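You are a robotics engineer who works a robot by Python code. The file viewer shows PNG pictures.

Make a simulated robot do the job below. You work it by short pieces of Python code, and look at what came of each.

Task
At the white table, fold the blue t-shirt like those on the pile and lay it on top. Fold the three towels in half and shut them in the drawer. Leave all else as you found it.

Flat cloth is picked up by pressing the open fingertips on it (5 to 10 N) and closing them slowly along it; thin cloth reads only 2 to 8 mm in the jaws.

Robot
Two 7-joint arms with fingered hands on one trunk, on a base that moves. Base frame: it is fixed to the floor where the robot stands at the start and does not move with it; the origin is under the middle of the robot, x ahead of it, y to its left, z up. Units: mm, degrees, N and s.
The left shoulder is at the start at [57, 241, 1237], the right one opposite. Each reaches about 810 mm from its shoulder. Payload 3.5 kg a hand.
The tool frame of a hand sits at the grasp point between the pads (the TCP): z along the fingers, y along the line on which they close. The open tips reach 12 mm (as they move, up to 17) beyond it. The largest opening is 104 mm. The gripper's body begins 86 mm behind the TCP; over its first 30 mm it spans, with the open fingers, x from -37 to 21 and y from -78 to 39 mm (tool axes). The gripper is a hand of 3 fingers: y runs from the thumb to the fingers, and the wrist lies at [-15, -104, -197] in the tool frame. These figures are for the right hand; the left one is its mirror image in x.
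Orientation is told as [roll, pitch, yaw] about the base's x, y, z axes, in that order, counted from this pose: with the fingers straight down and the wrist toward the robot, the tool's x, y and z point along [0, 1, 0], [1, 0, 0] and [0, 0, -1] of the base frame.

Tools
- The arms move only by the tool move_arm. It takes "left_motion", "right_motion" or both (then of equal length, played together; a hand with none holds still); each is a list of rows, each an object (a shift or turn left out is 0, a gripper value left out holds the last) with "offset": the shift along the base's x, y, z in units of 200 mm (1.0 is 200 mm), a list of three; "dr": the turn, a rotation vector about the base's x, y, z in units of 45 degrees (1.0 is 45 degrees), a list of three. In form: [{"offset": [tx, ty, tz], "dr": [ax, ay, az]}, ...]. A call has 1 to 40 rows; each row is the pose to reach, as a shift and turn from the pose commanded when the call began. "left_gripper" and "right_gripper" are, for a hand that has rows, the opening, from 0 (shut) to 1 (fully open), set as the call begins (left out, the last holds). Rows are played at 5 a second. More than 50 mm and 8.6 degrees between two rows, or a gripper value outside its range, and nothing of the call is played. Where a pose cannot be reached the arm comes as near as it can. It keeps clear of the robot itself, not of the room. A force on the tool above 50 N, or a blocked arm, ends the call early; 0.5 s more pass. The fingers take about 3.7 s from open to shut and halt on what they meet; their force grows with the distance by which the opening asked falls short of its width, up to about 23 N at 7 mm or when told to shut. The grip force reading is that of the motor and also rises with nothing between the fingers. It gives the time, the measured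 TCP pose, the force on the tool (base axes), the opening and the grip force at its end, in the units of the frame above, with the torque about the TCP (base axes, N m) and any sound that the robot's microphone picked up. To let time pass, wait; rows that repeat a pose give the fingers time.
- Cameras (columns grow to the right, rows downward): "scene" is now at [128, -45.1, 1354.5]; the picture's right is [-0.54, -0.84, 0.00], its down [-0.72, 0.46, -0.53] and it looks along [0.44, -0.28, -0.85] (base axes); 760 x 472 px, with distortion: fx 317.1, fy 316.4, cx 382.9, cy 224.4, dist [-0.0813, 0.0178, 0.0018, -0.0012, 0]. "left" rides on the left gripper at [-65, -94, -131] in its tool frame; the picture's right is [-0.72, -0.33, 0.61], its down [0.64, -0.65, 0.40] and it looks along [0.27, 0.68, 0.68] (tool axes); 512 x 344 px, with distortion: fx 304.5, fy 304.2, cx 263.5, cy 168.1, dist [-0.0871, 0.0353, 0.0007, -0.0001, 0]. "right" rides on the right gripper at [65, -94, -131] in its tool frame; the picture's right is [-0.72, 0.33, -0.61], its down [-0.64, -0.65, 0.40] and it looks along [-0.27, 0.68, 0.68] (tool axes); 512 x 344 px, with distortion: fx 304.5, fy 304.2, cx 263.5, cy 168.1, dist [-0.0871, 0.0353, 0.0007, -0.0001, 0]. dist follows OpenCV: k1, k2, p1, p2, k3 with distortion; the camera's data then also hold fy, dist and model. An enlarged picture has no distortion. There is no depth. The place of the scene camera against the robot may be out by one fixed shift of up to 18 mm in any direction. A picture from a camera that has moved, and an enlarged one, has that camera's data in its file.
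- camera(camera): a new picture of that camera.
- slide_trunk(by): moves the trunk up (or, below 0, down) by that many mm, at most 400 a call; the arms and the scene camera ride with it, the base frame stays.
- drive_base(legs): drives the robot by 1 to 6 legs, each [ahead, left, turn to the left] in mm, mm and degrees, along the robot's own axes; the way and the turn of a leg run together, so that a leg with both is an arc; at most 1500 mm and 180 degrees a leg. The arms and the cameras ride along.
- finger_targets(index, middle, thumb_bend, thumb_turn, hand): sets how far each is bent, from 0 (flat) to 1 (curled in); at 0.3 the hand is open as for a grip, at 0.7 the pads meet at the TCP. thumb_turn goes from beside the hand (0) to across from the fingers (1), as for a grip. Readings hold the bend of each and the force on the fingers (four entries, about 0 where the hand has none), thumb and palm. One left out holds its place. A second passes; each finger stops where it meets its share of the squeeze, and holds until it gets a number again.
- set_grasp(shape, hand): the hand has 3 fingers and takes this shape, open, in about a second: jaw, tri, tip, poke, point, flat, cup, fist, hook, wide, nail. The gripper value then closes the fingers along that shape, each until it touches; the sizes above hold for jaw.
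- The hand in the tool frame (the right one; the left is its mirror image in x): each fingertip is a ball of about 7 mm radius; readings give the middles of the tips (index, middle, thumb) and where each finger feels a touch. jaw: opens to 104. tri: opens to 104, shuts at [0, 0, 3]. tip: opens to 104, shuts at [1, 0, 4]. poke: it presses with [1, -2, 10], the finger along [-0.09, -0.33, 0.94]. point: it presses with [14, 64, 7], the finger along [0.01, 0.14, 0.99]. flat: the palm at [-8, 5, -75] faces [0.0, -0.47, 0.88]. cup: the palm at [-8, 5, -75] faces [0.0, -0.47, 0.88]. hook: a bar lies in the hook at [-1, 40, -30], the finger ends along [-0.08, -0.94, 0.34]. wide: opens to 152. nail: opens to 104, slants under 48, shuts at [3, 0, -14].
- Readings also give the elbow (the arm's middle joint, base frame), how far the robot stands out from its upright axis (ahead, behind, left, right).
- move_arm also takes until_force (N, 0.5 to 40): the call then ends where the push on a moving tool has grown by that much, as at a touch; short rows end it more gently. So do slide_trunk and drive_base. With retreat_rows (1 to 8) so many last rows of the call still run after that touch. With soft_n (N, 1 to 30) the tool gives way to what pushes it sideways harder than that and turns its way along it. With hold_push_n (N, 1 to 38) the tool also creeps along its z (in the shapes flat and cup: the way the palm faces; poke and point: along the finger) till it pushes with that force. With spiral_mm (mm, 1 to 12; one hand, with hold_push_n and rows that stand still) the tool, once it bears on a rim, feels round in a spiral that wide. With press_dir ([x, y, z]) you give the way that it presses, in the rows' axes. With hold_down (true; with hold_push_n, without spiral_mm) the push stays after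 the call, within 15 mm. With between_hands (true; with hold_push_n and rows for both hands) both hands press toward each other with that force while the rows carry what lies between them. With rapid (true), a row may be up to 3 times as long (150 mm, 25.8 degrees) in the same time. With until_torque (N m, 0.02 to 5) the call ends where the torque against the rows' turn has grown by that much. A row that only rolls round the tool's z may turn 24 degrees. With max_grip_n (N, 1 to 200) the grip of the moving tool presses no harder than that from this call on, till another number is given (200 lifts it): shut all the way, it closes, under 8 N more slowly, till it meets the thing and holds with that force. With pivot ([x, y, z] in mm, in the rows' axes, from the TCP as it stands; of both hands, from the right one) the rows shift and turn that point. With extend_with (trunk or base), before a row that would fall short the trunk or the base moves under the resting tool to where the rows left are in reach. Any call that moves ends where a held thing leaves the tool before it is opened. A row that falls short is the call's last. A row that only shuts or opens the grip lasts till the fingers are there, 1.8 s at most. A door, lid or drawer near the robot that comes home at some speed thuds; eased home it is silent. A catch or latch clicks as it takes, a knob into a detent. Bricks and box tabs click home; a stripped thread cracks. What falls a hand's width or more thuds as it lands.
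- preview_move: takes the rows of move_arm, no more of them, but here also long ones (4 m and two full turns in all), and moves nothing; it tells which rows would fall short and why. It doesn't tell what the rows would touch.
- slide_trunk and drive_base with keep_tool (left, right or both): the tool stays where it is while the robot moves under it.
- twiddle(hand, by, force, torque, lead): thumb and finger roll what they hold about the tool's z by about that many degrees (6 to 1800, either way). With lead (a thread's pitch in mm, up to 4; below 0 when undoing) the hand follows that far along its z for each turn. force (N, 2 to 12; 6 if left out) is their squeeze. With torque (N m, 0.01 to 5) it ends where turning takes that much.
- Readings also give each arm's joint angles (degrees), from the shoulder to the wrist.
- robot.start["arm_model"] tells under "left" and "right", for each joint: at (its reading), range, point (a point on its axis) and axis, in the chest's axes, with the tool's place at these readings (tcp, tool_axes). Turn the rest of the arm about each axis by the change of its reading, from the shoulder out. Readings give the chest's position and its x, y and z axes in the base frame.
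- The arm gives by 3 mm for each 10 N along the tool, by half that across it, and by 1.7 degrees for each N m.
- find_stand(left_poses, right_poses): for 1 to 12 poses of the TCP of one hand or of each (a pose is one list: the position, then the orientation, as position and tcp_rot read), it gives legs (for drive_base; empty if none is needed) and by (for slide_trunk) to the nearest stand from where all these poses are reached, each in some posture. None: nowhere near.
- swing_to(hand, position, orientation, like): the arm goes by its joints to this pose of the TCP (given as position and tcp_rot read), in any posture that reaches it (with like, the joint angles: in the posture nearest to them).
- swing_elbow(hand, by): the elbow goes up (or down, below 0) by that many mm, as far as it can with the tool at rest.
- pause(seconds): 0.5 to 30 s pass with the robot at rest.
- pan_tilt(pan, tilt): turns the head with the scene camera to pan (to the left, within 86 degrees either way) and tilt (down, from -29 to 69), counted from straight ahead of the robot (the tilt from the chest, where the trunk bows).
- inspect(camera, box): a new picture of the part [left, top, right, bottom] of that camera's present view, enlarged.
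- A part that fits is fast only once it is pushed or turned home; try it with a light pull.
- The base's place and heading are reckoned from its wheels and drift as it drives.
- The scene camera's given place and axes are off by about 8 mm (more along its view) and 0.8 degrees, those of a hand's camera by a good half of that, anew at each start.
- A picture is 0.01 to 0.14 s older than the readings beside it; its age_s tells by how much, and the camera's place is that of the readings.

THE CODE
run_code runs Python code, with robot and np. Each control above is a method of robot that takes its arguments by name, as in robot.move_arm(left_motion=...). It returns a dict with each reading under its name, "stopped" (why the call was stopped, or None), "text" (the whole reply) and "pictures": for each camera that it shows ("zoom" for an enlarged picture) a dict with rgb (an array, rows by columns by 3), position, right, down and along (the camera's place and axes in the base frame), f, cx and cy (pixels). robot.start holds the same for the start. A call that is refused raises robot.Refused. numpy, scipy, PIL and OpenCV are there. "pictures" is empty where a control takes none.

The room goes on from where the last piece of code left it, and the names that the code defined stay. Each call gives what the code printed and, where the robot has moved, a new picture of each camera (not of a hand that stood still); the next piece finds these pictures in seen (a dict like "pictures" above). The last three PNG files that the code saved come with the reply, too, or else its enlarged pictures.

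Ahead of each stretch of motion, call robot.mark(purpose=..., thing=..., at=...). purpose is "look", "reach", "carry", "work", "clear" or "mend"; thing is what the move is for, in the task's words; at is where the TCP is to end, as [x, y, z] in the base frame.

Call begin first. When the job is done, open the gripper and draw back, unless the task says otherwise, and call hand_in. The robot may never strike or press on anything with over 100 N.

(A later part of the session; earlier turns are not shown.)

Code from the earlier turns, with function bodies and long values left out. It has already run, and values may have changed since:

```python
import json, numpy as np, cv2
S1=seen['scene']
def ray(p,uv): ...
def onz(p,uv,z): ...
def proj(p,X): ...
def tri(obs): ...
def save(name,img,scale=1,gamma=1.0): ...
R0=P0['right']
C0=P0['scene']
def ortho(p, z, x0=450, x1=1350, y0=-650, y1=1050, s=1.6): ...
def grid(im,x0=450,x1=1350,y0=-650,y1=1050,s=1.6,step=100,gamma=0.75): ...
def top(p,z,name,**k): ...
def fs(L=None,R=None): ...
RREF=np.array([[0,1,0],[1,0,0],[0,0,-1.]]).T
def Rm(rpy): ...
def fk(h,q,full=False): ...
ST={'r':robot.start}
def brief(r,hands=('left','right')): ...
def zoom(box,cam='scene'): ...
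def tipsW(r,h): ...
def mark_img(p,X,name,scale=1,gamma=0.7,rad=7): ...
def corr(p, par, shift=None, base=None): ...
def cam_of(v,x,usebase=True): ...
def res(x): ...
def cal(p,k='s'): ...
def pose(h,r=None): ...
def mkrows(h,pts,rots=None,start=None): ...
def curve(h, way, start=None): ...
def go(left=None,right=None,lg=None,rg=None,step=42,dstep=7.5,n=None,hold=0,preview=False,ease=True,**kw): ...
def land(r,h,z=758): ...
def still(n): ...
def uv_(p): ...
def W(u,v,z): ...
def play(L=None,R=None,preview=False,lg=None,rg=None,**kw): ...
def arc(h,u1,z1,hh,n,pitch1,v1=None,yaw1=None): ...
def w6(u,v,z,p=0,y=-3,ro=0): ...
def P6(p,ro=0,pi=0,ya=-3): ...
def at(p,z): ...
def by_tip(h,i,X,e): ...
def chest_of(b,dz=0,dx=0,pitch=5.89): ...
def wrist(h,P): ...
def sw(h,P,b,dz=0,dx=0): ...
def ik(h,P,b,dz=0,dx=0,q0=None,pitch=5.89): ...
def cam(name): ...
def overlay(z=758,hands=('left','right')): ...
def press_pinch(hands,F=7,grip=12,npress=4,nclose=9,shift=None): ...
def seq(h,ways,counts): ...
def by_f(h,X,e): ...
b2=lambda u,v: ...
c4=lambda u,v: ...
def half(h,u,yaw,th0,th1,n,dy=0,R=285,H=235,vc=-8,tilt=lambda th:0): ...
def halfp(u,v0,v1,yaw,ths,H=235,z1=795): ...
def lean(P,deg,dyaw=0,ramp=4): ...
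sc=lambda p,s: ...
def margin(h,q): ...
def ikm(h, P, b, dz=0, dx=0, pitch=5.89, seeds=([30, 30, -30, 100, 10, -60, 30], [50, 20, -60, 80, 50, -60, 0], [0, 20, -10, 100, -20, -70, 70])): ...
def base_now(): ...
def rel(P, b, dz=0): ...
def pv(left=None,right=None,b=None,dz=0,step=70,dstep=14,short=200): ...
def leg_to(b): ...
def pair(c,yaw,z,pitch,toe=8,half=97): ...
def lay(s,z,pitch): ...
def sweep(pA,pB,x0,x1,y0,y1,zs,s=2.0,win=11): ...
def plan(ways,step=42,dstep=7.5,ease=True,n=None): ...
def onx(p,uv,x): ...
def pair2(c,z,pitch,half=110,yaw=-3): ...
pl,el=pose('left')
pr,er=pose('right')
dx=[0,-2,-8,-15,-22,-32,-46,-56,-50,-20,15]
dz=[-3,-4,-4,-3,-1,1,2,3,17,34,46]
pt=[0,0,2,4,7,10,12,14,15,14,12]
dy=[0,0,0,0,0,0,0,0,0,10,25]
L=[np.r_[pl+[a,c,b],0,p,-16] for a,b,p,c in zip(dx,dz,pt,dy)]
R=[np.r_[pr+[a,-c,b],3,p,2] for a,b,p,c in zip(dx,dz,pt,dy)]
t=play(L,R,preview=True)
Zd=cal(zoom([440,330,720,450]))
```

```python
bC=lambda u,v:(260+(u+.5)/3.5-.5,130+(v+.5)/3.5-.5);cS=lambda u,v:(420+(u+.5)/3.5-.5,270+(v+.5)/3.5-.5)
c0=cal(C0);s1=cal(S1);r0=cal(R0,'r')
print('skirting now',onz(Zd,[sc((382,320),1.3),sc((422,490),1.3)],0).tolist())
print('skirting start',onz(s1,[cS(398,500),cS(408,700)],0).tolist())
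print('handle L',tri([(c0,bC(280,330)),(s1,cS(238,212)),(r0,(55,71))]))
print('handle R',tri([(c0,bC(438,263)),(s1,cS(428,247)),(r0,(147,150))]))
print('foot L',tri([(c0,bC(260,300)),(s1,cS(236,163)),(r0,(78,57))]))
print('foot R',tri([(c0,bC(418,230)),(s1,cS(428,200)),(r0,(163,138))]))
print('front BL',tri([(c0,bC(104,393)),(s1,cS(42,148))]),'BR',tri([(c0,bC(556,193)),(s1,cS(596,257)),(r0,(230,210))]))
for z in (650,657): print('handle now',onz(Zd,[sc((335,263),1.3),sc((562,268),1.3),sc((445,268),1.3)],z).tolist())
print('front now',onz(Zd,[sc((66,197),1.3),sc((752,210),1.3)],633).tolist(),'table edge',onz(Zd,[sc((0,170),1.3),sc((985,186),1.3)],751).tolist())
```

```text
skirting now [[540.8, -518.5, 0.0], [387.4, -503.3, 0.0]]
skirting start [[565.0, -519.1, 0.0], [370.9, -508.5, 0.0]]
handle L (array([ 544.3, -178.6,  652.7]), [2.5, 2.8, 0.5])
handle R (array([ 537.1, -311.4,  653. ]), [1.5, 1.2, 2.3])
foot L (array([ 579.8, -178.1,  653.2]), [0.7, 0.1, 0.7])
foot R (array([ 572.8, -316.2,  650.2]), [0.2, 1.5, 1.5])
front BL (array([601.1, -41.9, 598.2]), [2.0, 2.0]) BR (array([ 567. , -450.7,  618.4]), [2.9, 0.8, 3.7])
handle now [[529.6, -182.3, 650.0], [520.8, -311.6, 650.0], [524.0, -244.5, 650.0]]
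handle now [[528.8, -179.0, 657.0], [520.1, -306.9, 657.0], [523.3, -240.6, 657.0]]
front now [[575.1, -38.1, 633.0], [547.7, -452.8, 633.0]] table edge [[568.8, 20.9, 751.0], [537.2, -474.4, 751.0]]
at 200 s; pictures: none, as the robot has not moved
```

```python
DY=-3.6;dn=np.array([np.cos(np.radians(DY)),np.sin(np.radians(DY)),0]);dl=np.array([-dn[1],dn[0],0])
HB=np.array([524,-244,652.])
def hp(pull,pitch=-50,back=0,yaw=DY):
    e=[0,pitch,yaw];zt=Rm(e)@RREF@np.array([0,0,1.]);return np.r_[HB-dn*pull+zt*(8-back),e]
for b in ([215,180,-8],[230,185,-15],[200,185,-10]):
    print(b,pv(None,[[500,-170,800,0,-25,-3],hp(0,back=60),hp(0),hp(330),hp(330,back=60),[400,-180,830,0,-20,0],[828,-65,800,0,0,-3],[828,-65,765,0,0,-3]],b))
    print('   ',pv([[840,145,800,0,0,-3],[840,145,765,0,0,-3],[840,145,1020,0,-15,-3]],None,b))
```

```text
[215, 180, -8] [3, 5, 6, 11, 12, 17, 24, 25] right hand would fall short: row 2, 3, 11, 12, 17, 18, 19, 20, 21, 22 (row 2: joint 4 at its end (1 is at the shoulder); short by 32.0 mm and 10.0 degrees; another posture of the arm reaches the last 
    [4, 5, 9] every row is in reach
[230, 185, -15] [3, 5, 6, 11, 12, 17, 24, 25] right hand would fall short: row 17, 18, 19, 20, 21 (row 17: joint 4 at its end (1 is at the shoulder); short by 16.0 mm and 2.0 degrees; another posture of the arm reaches the last pose; with extend_
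    [4, 5, 9] every row is in reach
[200, 185, -10] [3, 5, 6, 11, 12, 17, 24, 25] right hand would fall short: row 17, 18, 19, 20 (row 17: joint 4 at its end (1 is at the shoulder); short by 16.0 mm and 2.0 degrees; another posture of the arm reaches the last pose; with extend_with
    [4, 5, 9] every row is in reach
at 200 s; pictures: scene
```

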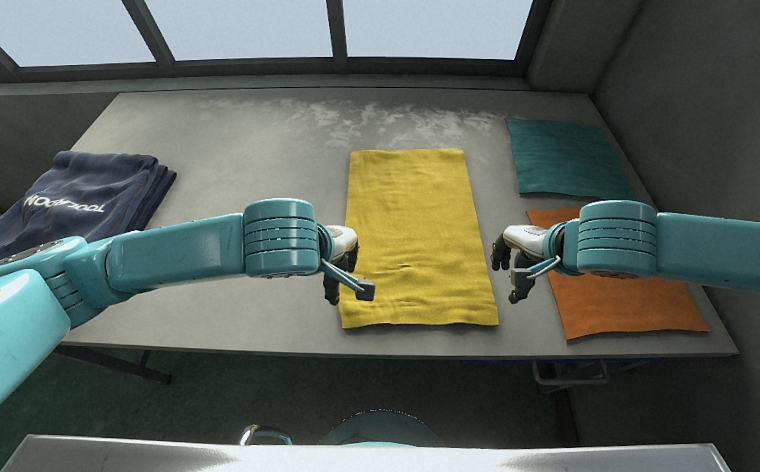

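```python
robot.mark(purpose="reach",thing="drawer handle",at=list(hp(0,back=60)[:3]))
r=brief(robot.drive_base(legs=[leg_to([220,186,-13])]));print(base_now())
RW=[[505,-185,775,0,-22,-4],hp(0,back=60)]
t=go(None,RW,preview=True)
if 'every row' in t:
    r=go(None,RW,rg=0.42);print(r['right_elbow'])
    Rc=cal(cam('right'),'r');Sx=cal(zoom([440,230,660,400]));save('a.png',Sx['rgb'],1.3,0.5)
    mark_img(Rc,np.vstack([HB+dl*s for s in(-60,-30,0,30,60)]),'b.png',2,0.6,6.5)
```

```text
t=201.4 stopped=None base=[216.6, 185.0, -13.0] chest=[277.3, 172.2, 1162.7] trunk=[-257.0, 497.0]
  left: p=[599.9, 163.8, 820.3] rot=[-0.1, 12.3, -25.7] F=[-1.0, 0.6, 0.8] w=48.8 g=0.0 tips=[[-6.0, 31.4, 4.3], [10.7, 31.7, 4.1], [0.7, -32.9, 2.9]] ff=[0.0, 0.1, 0.1, 0.0, 0.0, 0.1] q=[57.8, 29.8, -75.3, 127.6, 32.2, -97.3, 71.6]
  right: p=[542.5, -99.4, 820.3] rot=[2.8, 12.3, -7.9] F=[-0.4, -0.8, 0.4] w=48.6 g=0.0 tips=[[5.7, 31.9, 4.0], [-11.0, 31.6, 4.1], [-0.2, -33.0, 3.6]] ff=[0.0, 0.0, 0.0, 0.0, 0.1, 0.0] q=[74.4, 61.9, -92.5, 135.6, 40.4, -72.1, 77.2]
[221.8  185.21 -13.19]
10 rows: every row is in reach
right fingertips at the last pose, as now bent (base frame): [[509.0, -237.0, 707.0], [508.0, -254.0, 707.0], [466.0, -241.0, 658.0]]
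t=204.4 stopped=None base=[216.3, 185.3, -13.0] chest=[277.4, 172.3, 1162.9] trunk=[-257.0, 497.0]
  right: p=[484.9, -242.2, 685.2] rot=[0.0, -49.9, -3.5] F=[1.3, 0.6, 0.0] w=42.9 g=0.1 tips=[[5.9, 28.6, 3.8], [-10.6, 29.5, 5.2], [-0.5, -28.4, 3.1]] ff=[0.0, 0.0, 0.0, 0.0, 0.0, 0.0] q=[30.0, 61.4, -107.1, 86.0, -88.2, -81.6, 157.1]
  right joints allow a turn about the tool's z of: [240.0, -120.0]
[234.0, -323.0, 999.0]
at 204 s; pictures: scene, right, left, a.png, b.png
```

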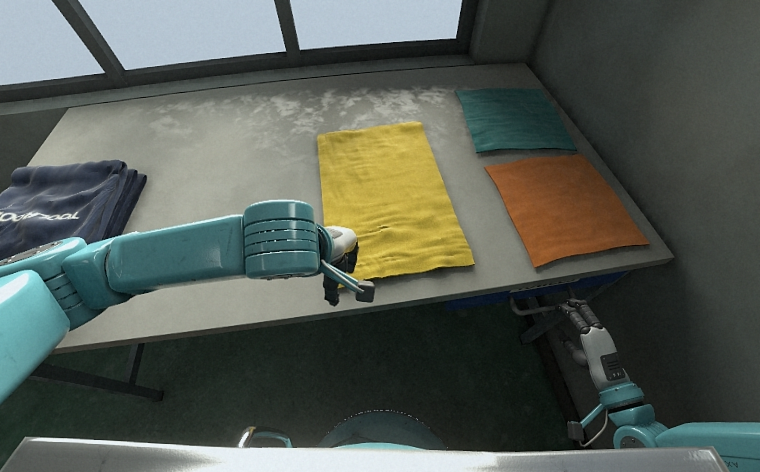

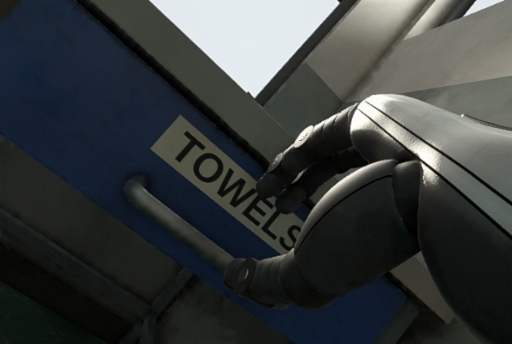

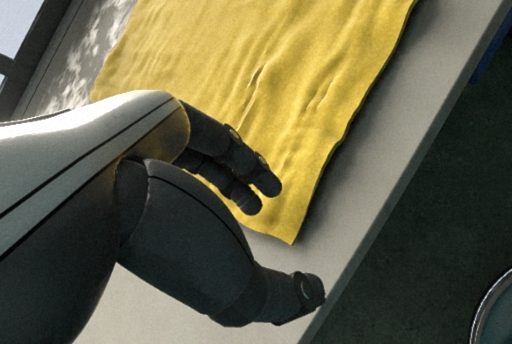

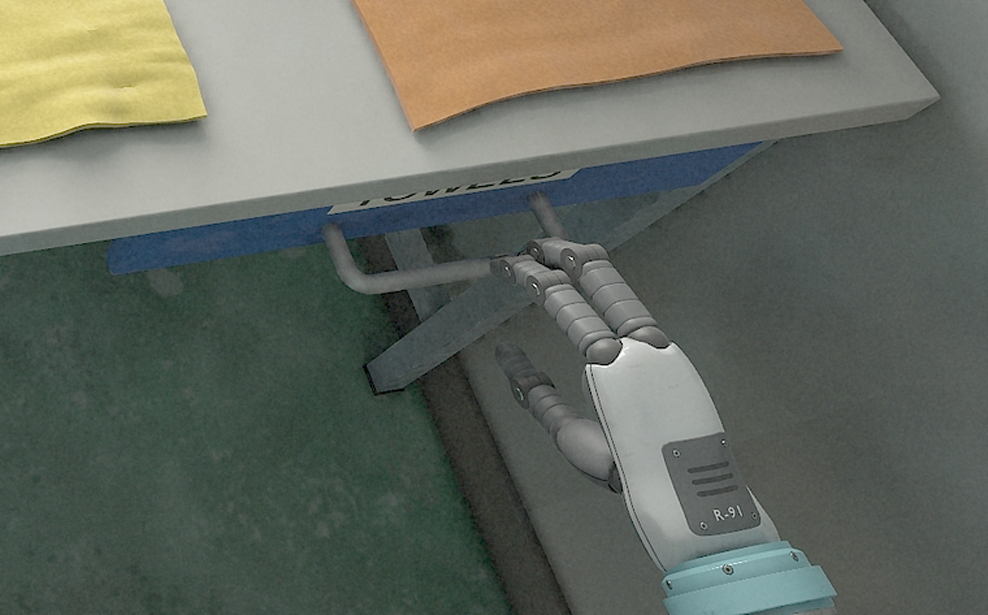

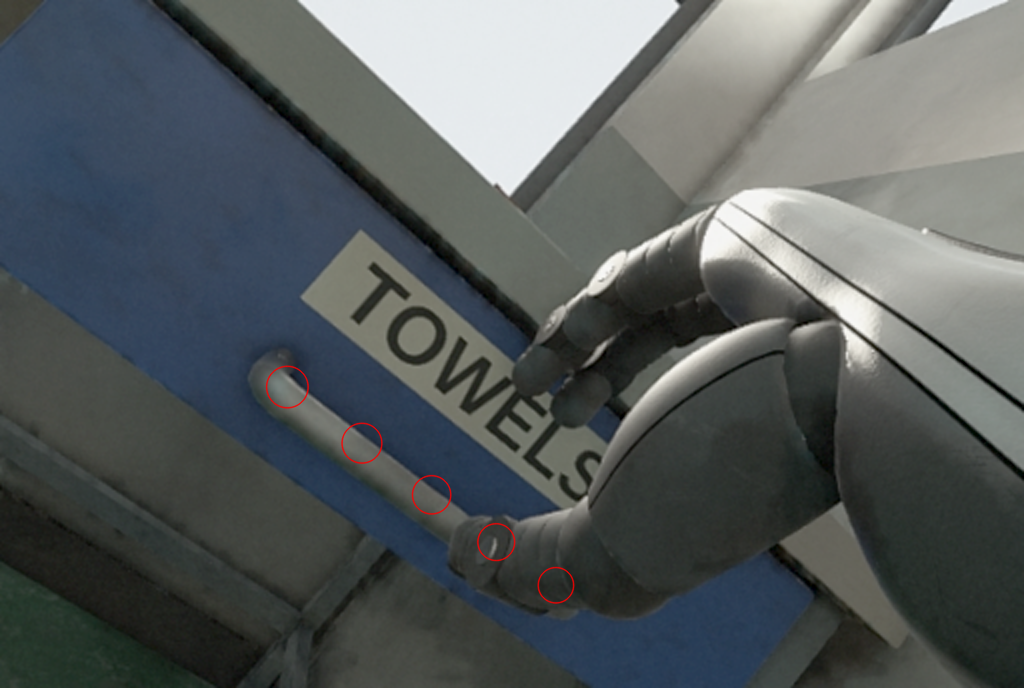

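```python
Xb,e=tri([(Sx,sc((362,284),1.3)),(Rc,sc((277,392),2))]);print('bend',Xb,e)
Xl,e=tri([(Sx,sc((328,214),1.3)),(Rc,sc((300,297),2))]);print('label',Xl,e)
def onplane(p,uv,X0,n):
    d=ray(p,uv);t=((np.array(X0)-p['position'])@n)/(d@n);return np.round(p['position']+d*t[:,None],1)
print('front top',onplane(Rc,[sc((165,20),2),sc((520,345),2)],Xl,dn).tolist(),'bottom',onplane(Rc,[sc((0,270),2),sc((560,670),2)],Xl,dn).tolist())
HB=Xb-dl*((Xb-np.array([524,-244,652]))@dl);print(HB)
print(pv(None,[hp(0),hp(360)],step=40))
```

```text
bend [ 528.7 -183.   648.6] [0.1, 0.1]
label [ 568.  -170.3  672.7] [0.3, 0.3]
front top [[574.1, -73.4, 717.5], [563.1, -247.5, 713.3]] bottom [[573.1, -88.6, 615.2], [556.0, -361.3, 612.7]]
[ 524.86 -244.05  648.6 ]
[2, 11] right hand would fall short: row 11 (row 11: joint 6, 7 at its end (1 is at the shoulder); short by 39.0 mm and 0.0 degrees; another posture of the arm reaches the last pose; with extend_with the robo
at 204 s; pictures: scene
```

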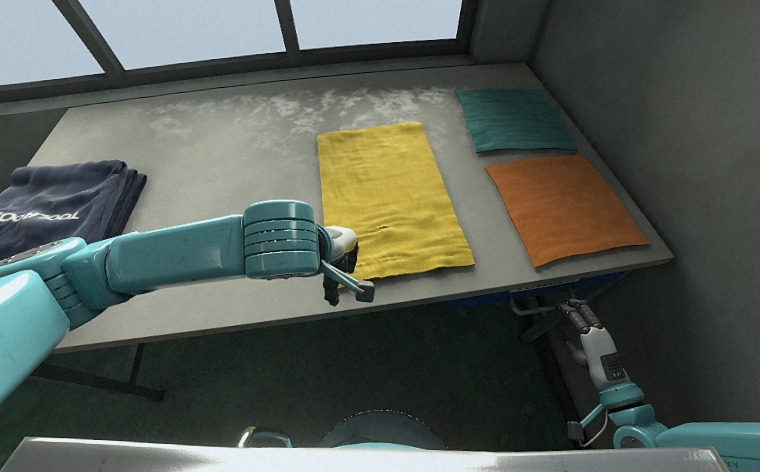

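```python
print(pv(None,[hp(0,-46),hp(360,-42)],step=40))
robot.mark(purpose="reach",thing="drawer handle",at=list(hp(0,-46)[:3]))
r=go(None,[hp(0,-46,back=-1)],step=20)
robot.mark(purpose="work",thing="drawer (grip the handle)",at=list(hp(0,-46)[:3]))
r=brief(robot.move_arm(right_motion=still(1),right_gripper=0,max_grip_n=200),('right',))
robot.mark(purpose="work",thing="drawer (pull it open)",at=list(hp(180,-46)[:3]))
rows=[{'offset':[float(v) for v in -dn*s/200]} for s in (3,8,15,24,34)]
r=brief(robot.move_arm(right_motion=rows,soft_n=8),('right',))
```

```text
[2, 12] every row is in reach
t=205.8 stopped=None base=[216.3, 185.3, -13.0] chest=[277.3, 172.3, 1162.9] trunk=[-257.0, 497.0]
  right: p=[531.7, -245.2, 642.1] rot=[0.4, -46.2, -4.0] F=[0.4, 0.5, -0.3] w=42.9 g=0.0 tips=[[5.9, 28.6, 3.8], [-10.6, 29.5, 5.2], [-0.5, -28.4, 3.1]] ff=[0.0, 0.4, 0.1, 0.0, 0.0, 0.1] q=[32.6, 53.6, -104.9, 74.6, -84.8, -73.0, 161.1]
  right joints allow a turn about the tool's z of: [320.0, -130.0]
t=208.2 stopped=None base=[216.3, 185.3, -13.0] chest=[277.9, 171.7, 1162.8] trunk=[-257.0, 497.0]
  right: p=[532.9, -244.9, 640.8] rot=[0.0, -45.9, -3.9] F=[3.7, -0.9, 0.0] w=0.0 g=23.0 tips=[[6.2, 3.1, 3.9], [-10.0, 1.1, 2.1], [-0.4, -6.7, 1.7]] ff=[18.3, 2.9, 0.0, 0.1, 23.0, 0.1] q=[32.7, 53.5, -104.9, 74.7, -84.5, -72.7, 160.6]
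  right joints allow a turn about the tool's z of: [320.0, -130.0]
t=209.7 stopped=None base=[216.3, 185.3, -13.0] chest=[277.7, 171.9, 1162.9] trunk=[-257.0, 497.0]
  right: p=[499.1, -242.9, 640.9] rot=[0.2, -45.9, -4.0] F=[4.7, -0.2, -0.2] w=0.0 g=23.3 tips=[[6.2, 3.1, 3.9], [-10.0, 1.1, 2.1], [0.4, -8.0, 2.1]] ff=[19.6, 2.8, 0.1, 0.0, 23.4, 0.0] q=[29.2, 55.2, -105.3, 76.5, -85.9, -76.5, 160.3]
  right joints allow a turn about the tool's z of: [260.0, -130.0]
at 210 s; pictures: scene, right
```

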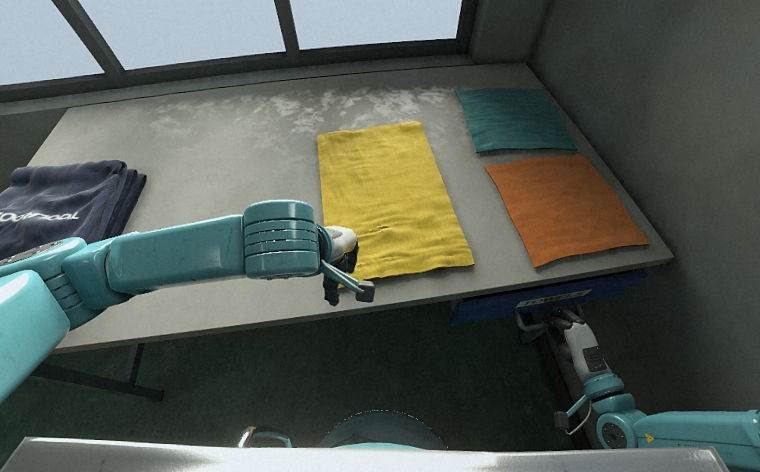

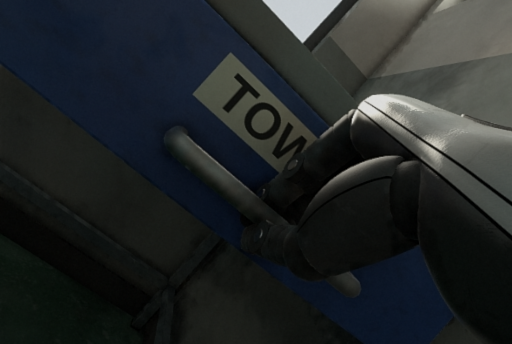

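```python
P_shut=np.array([532.9,-244.9,640.8])
ss=[8,22,40,60,80,100,120,140,160,178,190,196]
rows=[{'offset':[float(v) for v in -dn*s/200]} for s in ss]
r=brief(robot.move_arm(right_motion=rows,soft_n=8),('right',));print('open',(P_shut-pose('right')[0])@dn,r['right_elbow'])
```

```text
t=212.5 stopped=None base=[216.3, 185.3, -13.0] chest=[277.5, 171.8, 1162.9] trunk=[-257.0, 497.0]
  right: p=[303.7, -229.9, 640.9] rot=[0.1, -46.0, -3.9] F=[4.7, 0.4, 0.0] w=0.0 g=22.8 tips=[[7.7, 3.4, 3.2], [-10.0, 1.1, 2.1], [0.3, -7.5, 2.1]] ff=[19.9, 2.9, 0.0, 0.1, 23.3, 0.0] q=[6.2, 55.0, -107.6, 69.8, -92.0, -100.5, 163.3]
  right joints allow a turn about the tool's z of: [10.0, -130.0]
open 229.68958394869955 [169.0, -287.0, 965.0]
at 212 s; pictures: scene, right
```

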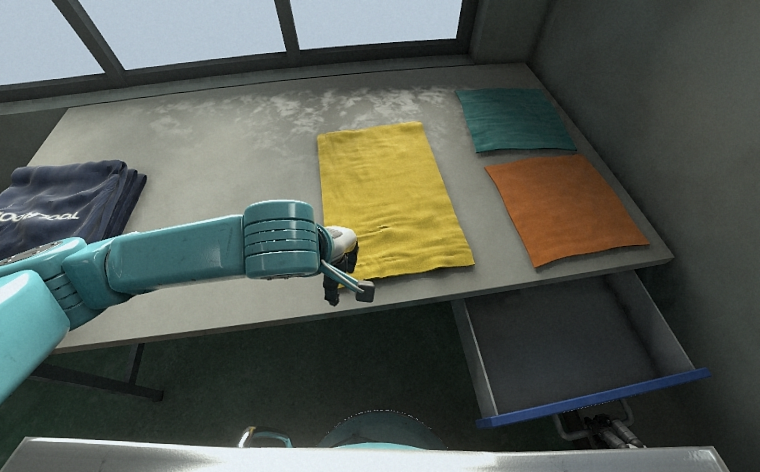

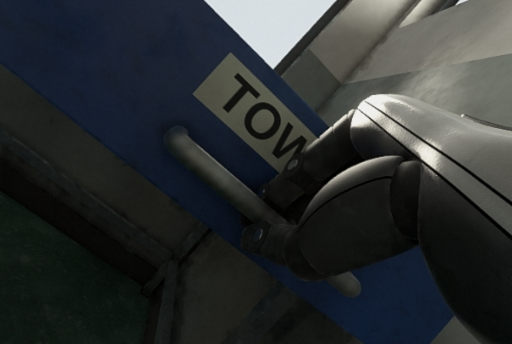

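```python
p,e=pose('right');N=14
rows=[{'offset':[float(v) for v in -dn*140*(i+1)/N/200],'dr':[float(v) for v in dl*8*(i+1)/N/45]} for i in range(N)]
print(robot.preview_move(right_motion=rows)['text'])
piv=list(map(float,-(Rm(e)@RREF@np.array([0,0,9.]))))
robot.mark(purpose="work",thing="drawer (pull it open)",at=list(p-dn*140))
r=brief(robot.move_arm(right_motion=rows,until_force=9,pivot=piv),('right',));print('open',(P_shut-pose('right')[0])@dn,r['right_elbow'])
```

```text
every row is in reach
right fingertips at the last pose, as now bent (base frame): [[167.0, -214.0, 641.0], [163.0, -231.0, 641.0], [158.0, -221.0, 637.0]]
t=218.4 stopped=None base=[216.3, 185.3, -13.0] chest=[277.8, 172.0, 1162.0] trunk=[-257.0, 497.0]
  right: p=[163.4, -220.6, 640.0] rot=[0.2, -38.1, -4.1] F=[4.4, 1.4, 0.1] w=0.0 g=22.9 tips=[[7.7, 3.4, 3.2], [-10.7, 1.1, 1.0], [0.1, -8.3, 1.9]] ff=[19.4, 2.5, 0.0, 0.1, 24.9, 0.1] q=[-13.8, 50.9, -101.8, 57.6, -93.8, -107.0, 168.6]
  right joints allow a turn about the tool's z of: [0.0, -130.0]
open 370.2966857788087 [105.0, -257.0, 966.0]
at 218 s; pictures: scene, right
```

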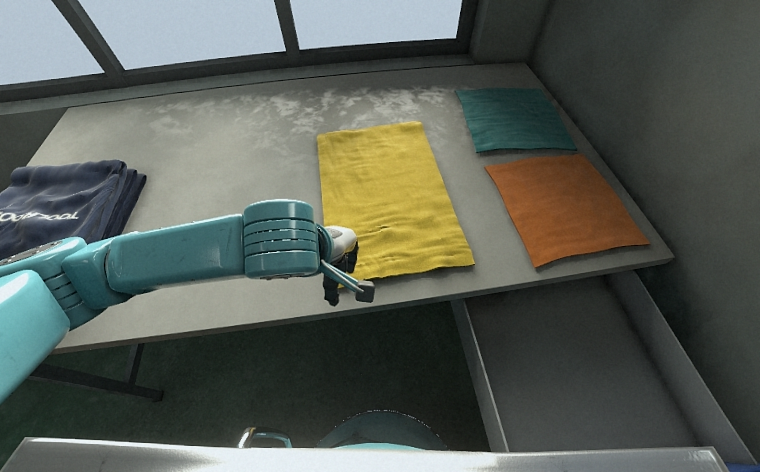

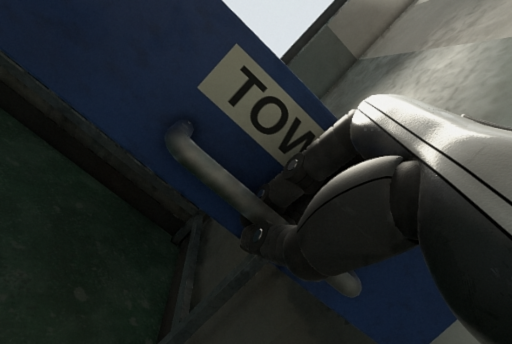

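```python
S11=cal(cam('scene'));Zd=cal(zoom([440,255,760,470]));save('a.png',Zd['rgb'],1.3,0.5)
Zy=cal(zoom([300,110,490,290]));save('b.png',Zy['rgb'],1,0.8)
top(S11,755,'c.png',x0=500,x1=1250,y0=-560,y1=300,s=1.0,step=50)
print(onz(Rc if False else cal(cam('left'),'l'),[(291,245)],755))
```

```text
[[619.8 181.1 755. ]]
at 218 s; pictures: a.png, b.png, c.png
```

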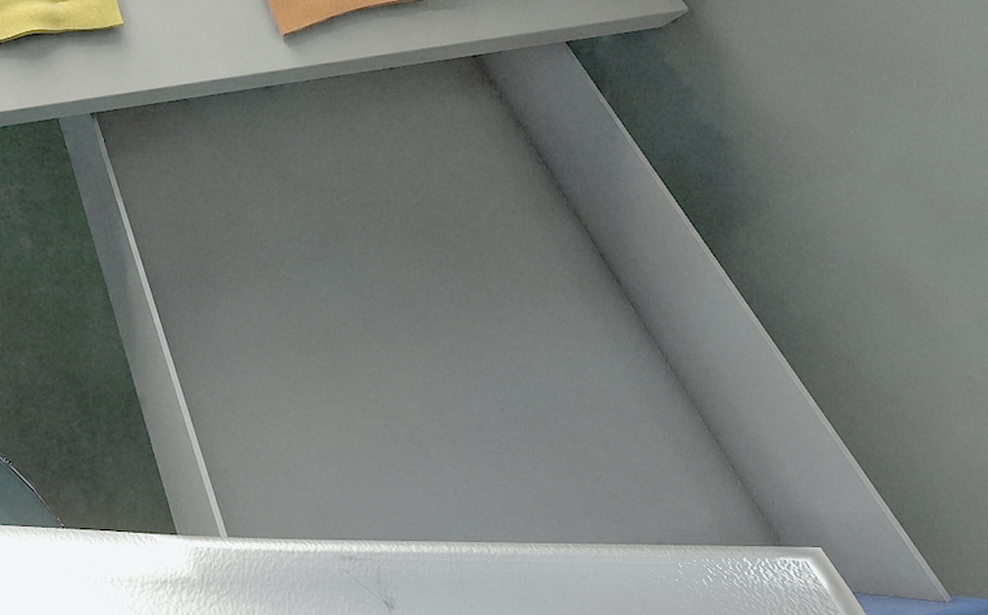

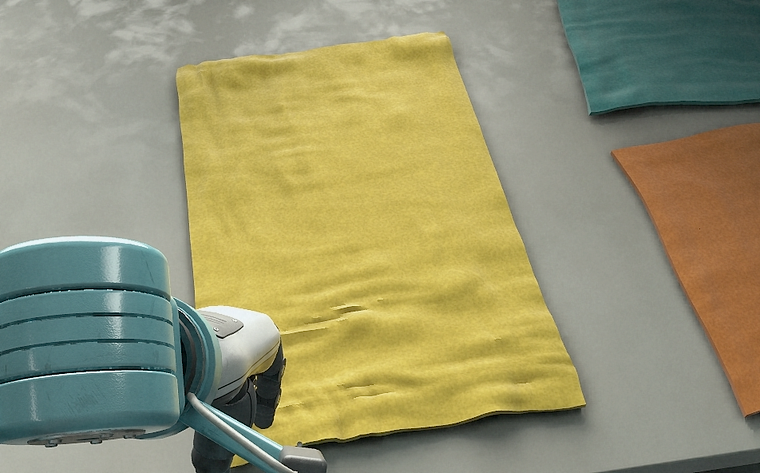

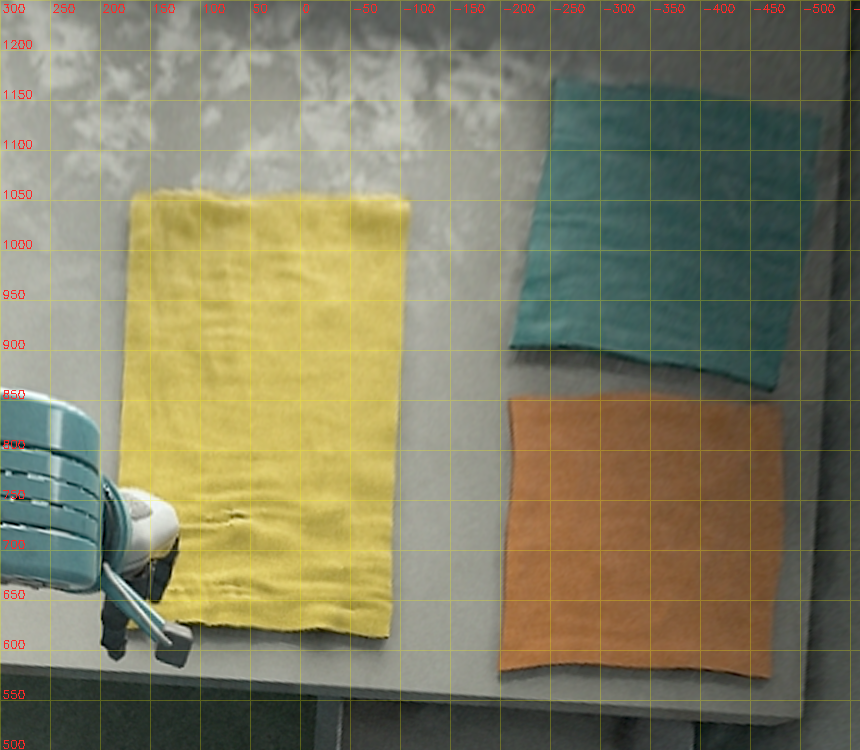

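```python
lat=lambda X:np.round((np.array(X)-HB)@dl,1)
for z in (695,705,712): print('top',z,lat(onz(Zd,[sc((95,113),1.3),sc((222,535),1.3)],z)),lat(onz(Zd,[sc((567,43),1.3),sc((946,598),1.3)],z)),onz(Zd,[sc((946,600),1.3)],z))
for z in (612,620,628): print('bot',z,lat(onz(Zd,[sc((59,118),1.3),sc((178,533),1.3)],z)),lat(onz(Zd,[sc((476,56),1.3),sc((780,543),1.3)],z)))
YC=onz(Zy,[(176,69),(449,35),(584,404)],756);YC=np.vstack([YC,[620,181,756]]);print(YC)
mL=(YC[0]+YC[3])/2;mR=(YC[1]+YC[2])/2;print(mL,mR)
u=(mL-mR)/np.linalg.norm(mL-mR);gL=mL-u*30;gR=mR+u*30;print(gL,gR,np.degrees(np.arctan2(-u[0],u[1])))
p,e=pose('right');zt=Rm(e)@RREF@np.array([0,0,1.])
RW=[np.r_[p-zt*55,e],[150,-255,775,0,-30,-4],[400,-300,800,0,-20,0],[680,-170,815,0,-8,-1],np.r_[gR[:2],800,0,0,-2]]
print(pv(None,RW+[np.r_[gR[:2],765,0,0,-2],np.r_[gR[:2],1010,0,-15,-2]],step=45))
```

```text
top 695 [182.6 186.9] [-209.3 -204.4] [[ 196.6 -427.5  695. ]]
top 705 [185.9 190.1] [-199.5 -194.7] [[ 199.6 -417.9  705. ]]
top 712 [188.2 192.3] [-192.6 -188. ] [[ 201.7 -411.3  712. ]]
bot 612 [188.  189.2] [-201.3 -201.9]
bot 620 [190.2 191.3] [-194.5 -195.1]
bot 628 [192.4 193.6] [-187.8 -188.3]
[[1052.4  167.8  756. ]
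 [1043.2 -112.4  756. ]
 [ 612.6  -86.9  756. ]
 [ 620.   181.   756. ]]
[836.2 174.4 756. ] [827.9  -99.65 756.  ]
[835.29 144.41 756.  ] [828.81 -69.66 756.  ] -1.7347551397018395
[2, 5, 11, 18, 23, 24, 30] every row is in reach
at 218 s; pictures: scene
```

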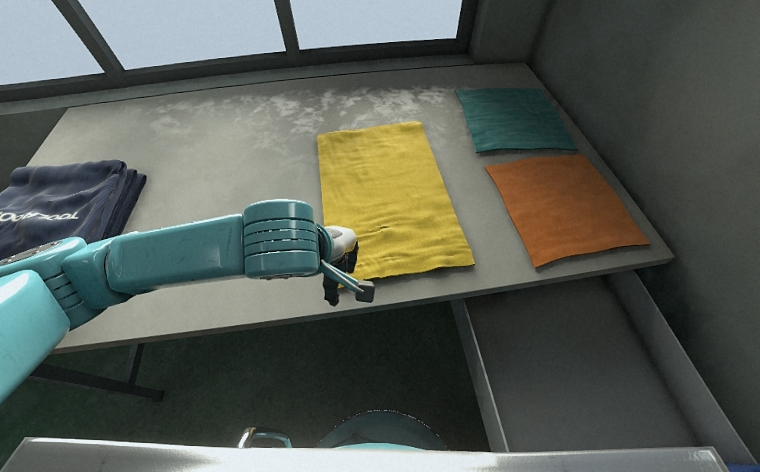

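```python
robot.mark(purpose="clear",thing="drawer handle",at=list(RW[0][:3]))
r=brief(robot.move_arm(right_motion=still(1),right_gripper=0.45),('right',))
pl,el=pose('left');Lend=np.r_[gL[:2],800,0,0,-2]
LW=[np.r_[pl+(Lend[:3]-pl)*f+[0,0,15*np.sin(np.pi*f)],el+(Lend[3:]-el)*f] for f in(0.02,0.1,0.4,0.75,1)]
t=go(LW,RW,step=45,preview=True)
if 'every row' in t:
    robot.mark(purpose="reach",thing="yellow towel (middle line)",at=list(RW[-1][:3]))
    r=go(LW,RW,step=45);print(r['right_elbow'])
    overlay(757)
```

```text
t=220.3 stopped=None base=[216.3, 185.3, -13.0] chest=[277.4, 172.1, 1162.0] trunk=[-257.0, 497.0]
  right: p=[159.6, -221.1, 641.8] rot=[-0.1, -37.9, -3.8] F=[-2.6, 0.7, -1.0] w=45.6 g=0.1 tips=[[6.4, 30.7, 3.9], [-10.8, 30.0, 4.6], [0.3, -31.4, 3.6]] ff=[0.0, 3.8, 0.1, 0.0, 0.0, 0.0] q=[-14.2, 51.1, -101.9, 57.7, -93.8, -107.3, 168.4]
  right joints allow a turn about the tool's z of: [0.0, -130.0]
24 rows: every row is in reach
left fingertips at the last pose, as now bent (base frame): [[868.0, 137.0, 796.0], [868.0, 154.0, 796.0], [803.0, 145.0, 797.0]]
right fingertips at the last pose, as now bent (base frame): [[860.0, -65.0, 796.0], [860.0, -82.0, 796.0], [799.0, -69.0, 797.0]]
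t=226.0 stopped=None base=[216.3, 185.3, -13.0] chest=[277.6, 172.2, 1162.1] trunk=[-257.0, 497.0]
  left: p=[835.5, 144.6, 800.2] rot=[0.1, 0.0, -1.8] F=[0.0, 0.8, 0.4] w=48.8 g=0.1 tips=[[-6.0, 31.4, 4.3], [10.7, 31.7, 4.1], [0.7, -32.9, 2.9]] ff=[0.1, 0.0, 0.0, 0.0, 0.0, 0.0] q=[65.7, 19.0, -70.1, 81.5, 22.9, -78.5, 70.6]
  right: p=[830.8, -69.9, 800.2] rot=[0.0, -0.3, -1.8] F=[-0.4, 0.0, 0.6] w=46.6 g=0.0 tips=[[6.4, 30.7, 3.9], [-10.8, 30.0, 4.6], [0.3, -31.4, 3.6]] ff=[0.1, 0.0, 0.0, 0.0, 0.0, 0.0] q=[59.2, 14.8, -49.1, 69.4, 26.8, -64.0, 28.4]
  left joints allow a turn about the tool's z of: [100.0, -70.0] | right joints allow a turn about the tool's z of: [70.0, -60.0]
[462.0, -175.0, 981.0]
at 226 s; pictures: scene, right, left, left.png, right.png
```

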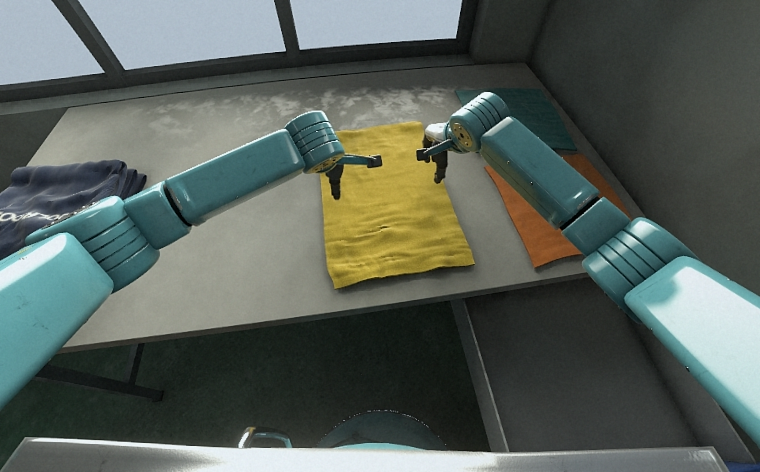

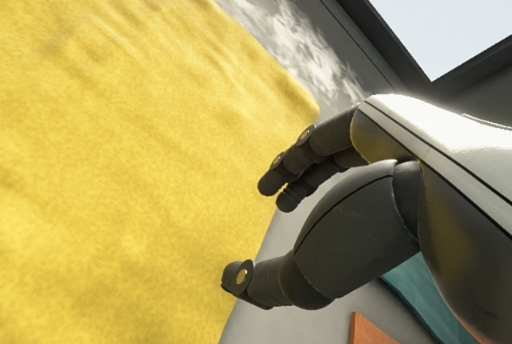

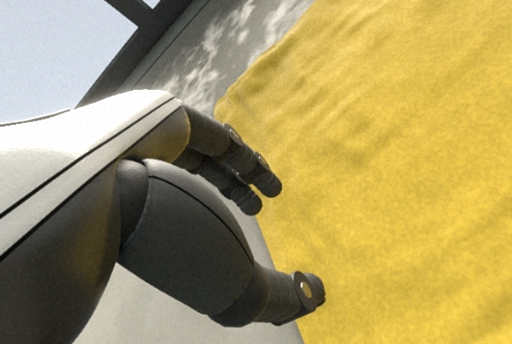

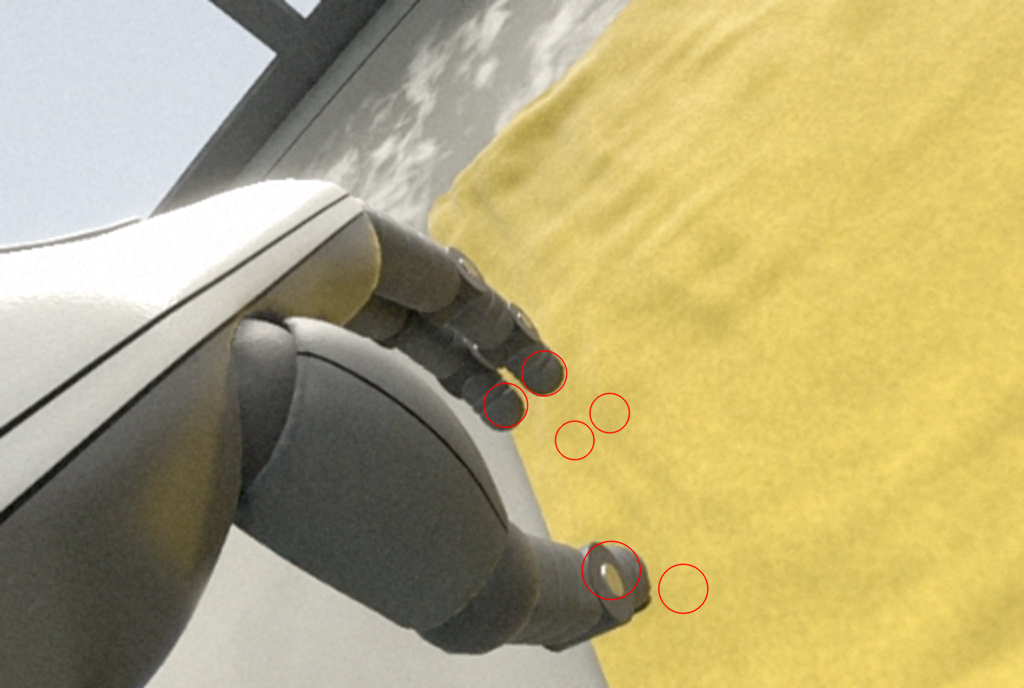

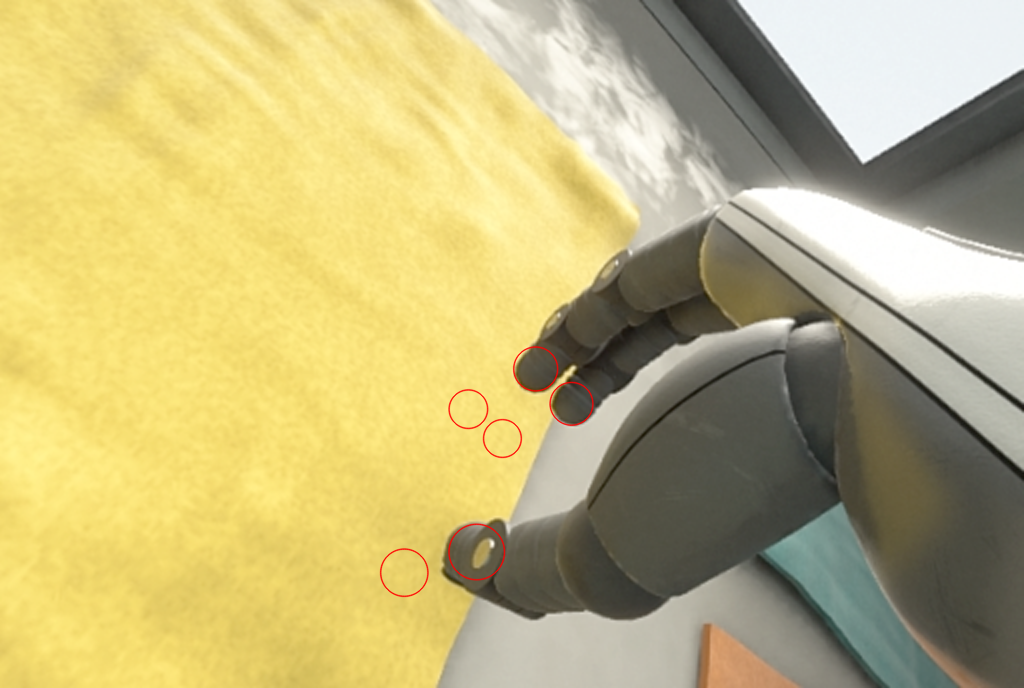

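```python
a=zoom([265,65,351,140],'right');b=zoom([185,60,271,135],'left');c=zoom([385,108,445,145])
save('a.png',a['rgb'],1.5,1.3);save('b.png',b['rgb'],1.5,1.3);save('c.png',c['rgb'],1,0.9)
```

```text
at 226 s; pictures: a.png, b.png, c.png
```

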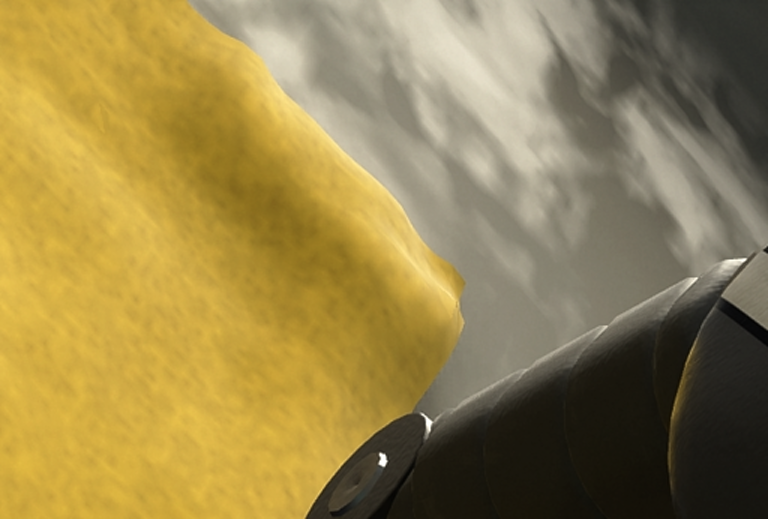

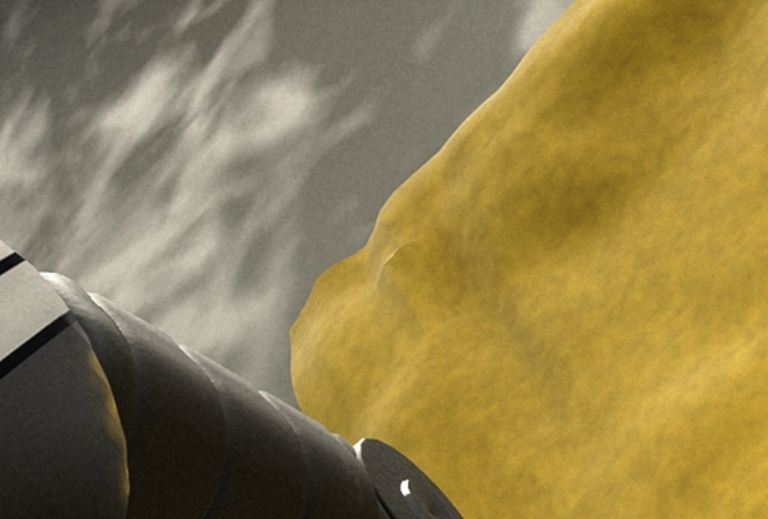

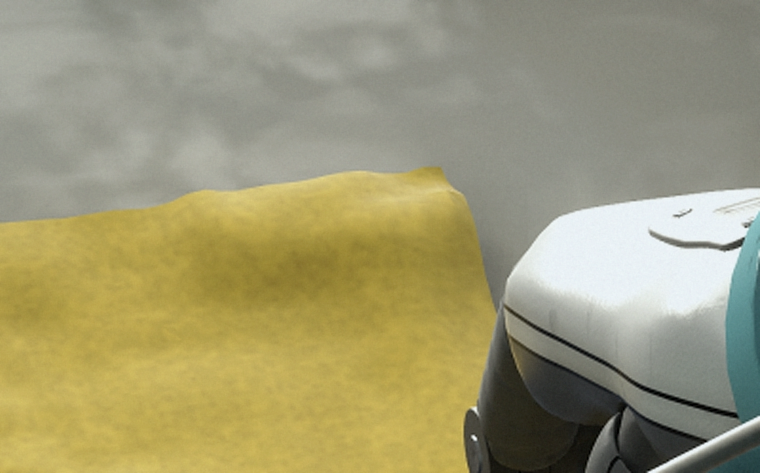

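```python
robot.mark(purpose="reach",thing="yellow towel (middle line)",at=[838,144,765])
r=go([[838.5,144,768,0,0,-2]],[[832,-70,768,0,0,-2]],step=20)
robot.mark(purpose="work",thing="yellow towel (pinch the middle line)",at=[838,144,764])
r=press_pinch(('left','right'),F=7,grip=15,npress=5,nclose=6)
```

```text
t=227.0 stopped=None base=[216.3, 185.3, -13.0] chest=[277.6, 172.2, 1162.1] trunk=[-257.0, 497.0]
  left: p=[838.0, 143.7, 767.3] rot=[0.2, 0.1, -1.8] F=[0.7, 0.4, 0.5] w=48.8 g=0.0 tips=[[-6.0, 31.4, 4.3], [10.7, 31.7, 4.1], [0.7, -32.9, 2.9]] ff=[0.0, 0.1, 0.0, 0.0, 0.1, 0.1] q=[63.3, 17.3, -70.9, 76.4, 20.5, -73.7, 70.9]
  right: p=[831.8, -70.0, 768.0] rot=[0.2, 0.1, -1.8] F=[0.3, 0.0, 0.5] w=46.6 g=0.2 tips=[[6.4, 30.7, 3.9], [-10.8, 30.0, 4.6], [0.3, -31.4, 3.6]] ff=[0.0, 0.0, 0.0, 0.0, 0.0, 0.0] q=[57.8, 13.1, -49.6, 63.8, 26.0, -59.0, 27.3]
  left joints allow a turn about the tool's z of: [100.0, -60.0] | right joints allow a turn about the tool's z of: [60.0, -50.0]
t=228.5 stopped=None base=[216.3, 185.3, -13.0] chest=[276.5, 172.5, 1162.2] trunk=[-257.0, 497.0]
  left: p=[838.4, 143.5, 763.9] rot=[0.1, -0.2, -1.8] F=[-0.1, 1.7, 6.8] w=50.2 g=0.1 tips=[[-6.0, 31.4, 4.3], [10.7, 31.7, 4.1], [0.7, -32.9, 2.9]] ff=[0.0, 0.0, 0.0, 0.0, 0.1, 0.0] q=[63.0, 17.0, -71.0, 75.6, 19.9, -72.9, 71.1]
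  right: p=[832.4, -70.2, 764.0] rot=[0.1, -0.2, -1.9] F=[-0.9, -1.0, 6.5] w=47.4 g=0.1 tips=[[6.4, 30.7, 3.9], [-10.8, 30.0, 4.6], [-0.1, -32.7, 3.1]] ff=[0.0, 0.0, 0.0, 0.1, 0.0, 0.1] q=[57.6, 12.7, -49.6, 62.8, 25.5, -57.9, 27.2]
  left joints allow a turn about the tool's z of: [90.0, -60.0] | right joints allow a turn about the tool's z of: [60.0, -50.0]
t=232.3 stopped=None base=[216.3, 185.3, -13.0] chest=[276.5, 172.3, 1162.2] trunk=[-257.0, 497.0]
  left: p=[838.8, 142.2, 764.8] rot=[-0.2, -0.2, -2.0] F=[0.7, -0.9, 6.9] w=0.0 g=15.2 tips=[[-4.5, 5.5, 5.1], [11.2, 4.5, 3.7], [1.4, -11.5, 4.3]] ff=[0.0, 0.0, 0.0, 0.0, 0.1, 0.0] q=[63.0, 17.0, -70.8, 75.5, 20.0, -72.8, 70.8]
  right: p=[832.3, -69.7, 764.3] rot=[0.1, -0.1, -1.8] F=[-0.7, 0.5, 7.3] w=0.2 g=14.8 tips=[[5.5, 2.8, 4.7], [-10.2, 5.1, 4.3], [-0.1, -13.3, 3.7]] ff=[0.1, 0.0, 0.0, 0.1, 0.0, 0.0] q=[57.6, 12.7, -49.5, 62.8, 25.7, -58.0, 27.1]
  left joints allow a turn about the tool's z of: [90.0, -60.0] | right joints allow a turn about the tool's z of: [60.0, -50.0]
at 232 s; pictures: scene, right, left
```

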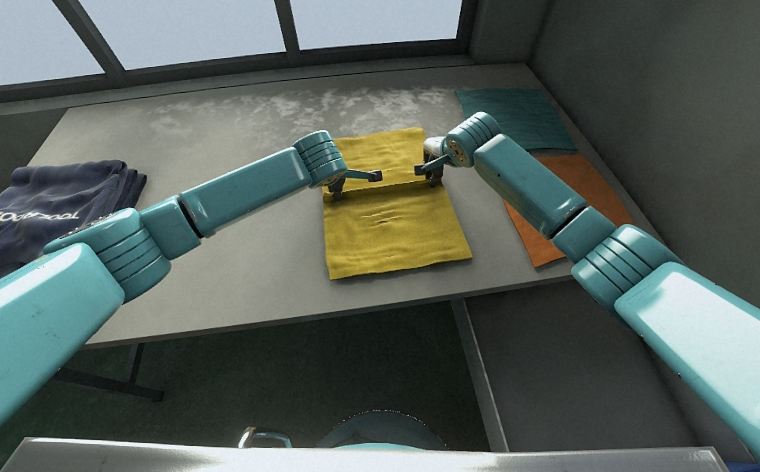

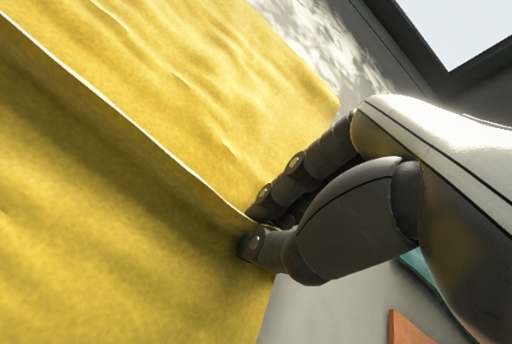

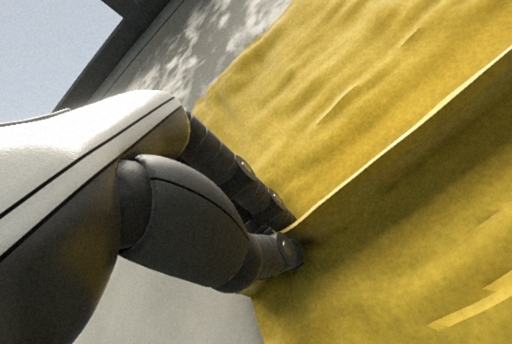

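```python
DF=HB-dn*370+dn*57;DF[2]=0;print(DF)
def dpair(b,z,pitch,a=160,half=107,toe=0):
    c=DF+dn*a+dl*b;c[2]=z
    return np.r_[c+dn*half,0,pitch,DY-90-toe],np.r_[c-dn*half,0,pitch,DY-90+toe]
BD=[395,178,-68]
hov=dpair(-165,1015,-18)
LH,RH=rel(hov[0],BD),rel(hov[1],BD);print(LH,RH)
pl,el=pose('left');pr,er=pose('right');c0_=(pl+pr)/2;c1_=(LH[:3]+RH[:3])/2
def mid(f,z,pitch):
    c=c0_+(c1_-c0_)*f;yaw=-2+(LH[5]+2)*f;b=np.array([-np.sin(np.radians(yaw)),np.cos(np.radians(yaw)),0]);c[2]=z
    return np.r_[c+b*106.5,0,pitch,yaw],np.r_[c-b*106.5,0,pitch,yaw]
path=[mid(0,800,-3),mid(0.02,900,-9),mid(0.12,985,-15),mid(0.5,1015,-18),mid(1,1015,-18)]
lay_=[dpair(-175,860,-18),dpair(-150,815,-14),dpair(-60,730,-4),dpair(20,645,5)]
print(pv([p[0] for p in path]+[rel(p[0],BD) for p in lay_],[p[1] for p in path]+[rel(p[1],BD) for p in lay_],step=45))
t=go([p[0] for p in path],[p[1] for p in path],step=30,preview=True)
if 'every row' in t:
    robot.mark(purpose="work",thing="yellow towel (fold in half by lifting its middle)",at=list(LH[:3]))
    r=go([p[0] for p in path],[p[1] for p in path],step=30)
```

```text
[ 212.48 -224.4     0.  ]
[ 740.47  -91.16 1015.      0.    -18.    -38.81] [ 606.35 -257.92 1015.      0.    -18.    -38.81]
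[1, 4, 7, 10, 14, 18, 20, 23, 26] every row is in reach
18 rows: every row is in reach
left fingertips at the last pose, as now bent (base frame): [[743.0, -97.0, 1007.0], [752.0, -85.0, 1008.0], [734.0, -82.0, 1003.0]]
right fingertips at the last pose, as now bent (base frame): [[612.0, -256.0, 1008.0], [604.0, -269.0, 1009.0], [597.0, -250.0, 1005.0]]
t=236.3 stopped=None base=[216.3, 185.3, -13.0] chest=[277.5, 172.2, 1162.6] trunk=[-257.0, 497.0]
  left: p=[738.6, -90.8, 1010.3] rot=[0.0, -17.6, -38.9] F=[-0.8, -0.2, -0.1] w=0.0 g=14.3 tips=[[-6.2, 4.5, 3.5], [11.9, 4.0, 4.1], [3.3, -9.6, 3.6]] ff=[0.0, 0.0, 0.0, 0.0, 0.1, 0.1] q=[87.7, -2.6, -74.9, 84.4, 30.3, -74.0, 59.0]
  right: p=[605.9, -257.7, 1012.0] rot=[0.2, -18.0, -39.2] F=[1.2, 1.3, -0.3] w=0.0 g=15.3 tips=[[4.4, 3.8, 4.1], [-10.2, 5.1, 4.3], [-1.4, -12.0, 2.5]] ff=[0.1, 0.1, 0.1, 0.0, 0.0, 0.0] q=[40.0, 55.6, -18.2, 140.3, 23.5, -107.0, 61.8]
  left joints allow a turn about the tool's z of: [90.0, -60.0] | right joints allow a turn about the tool's z of: [10.0, -250.0]
at 236 s; pictures: scene, right, left
```

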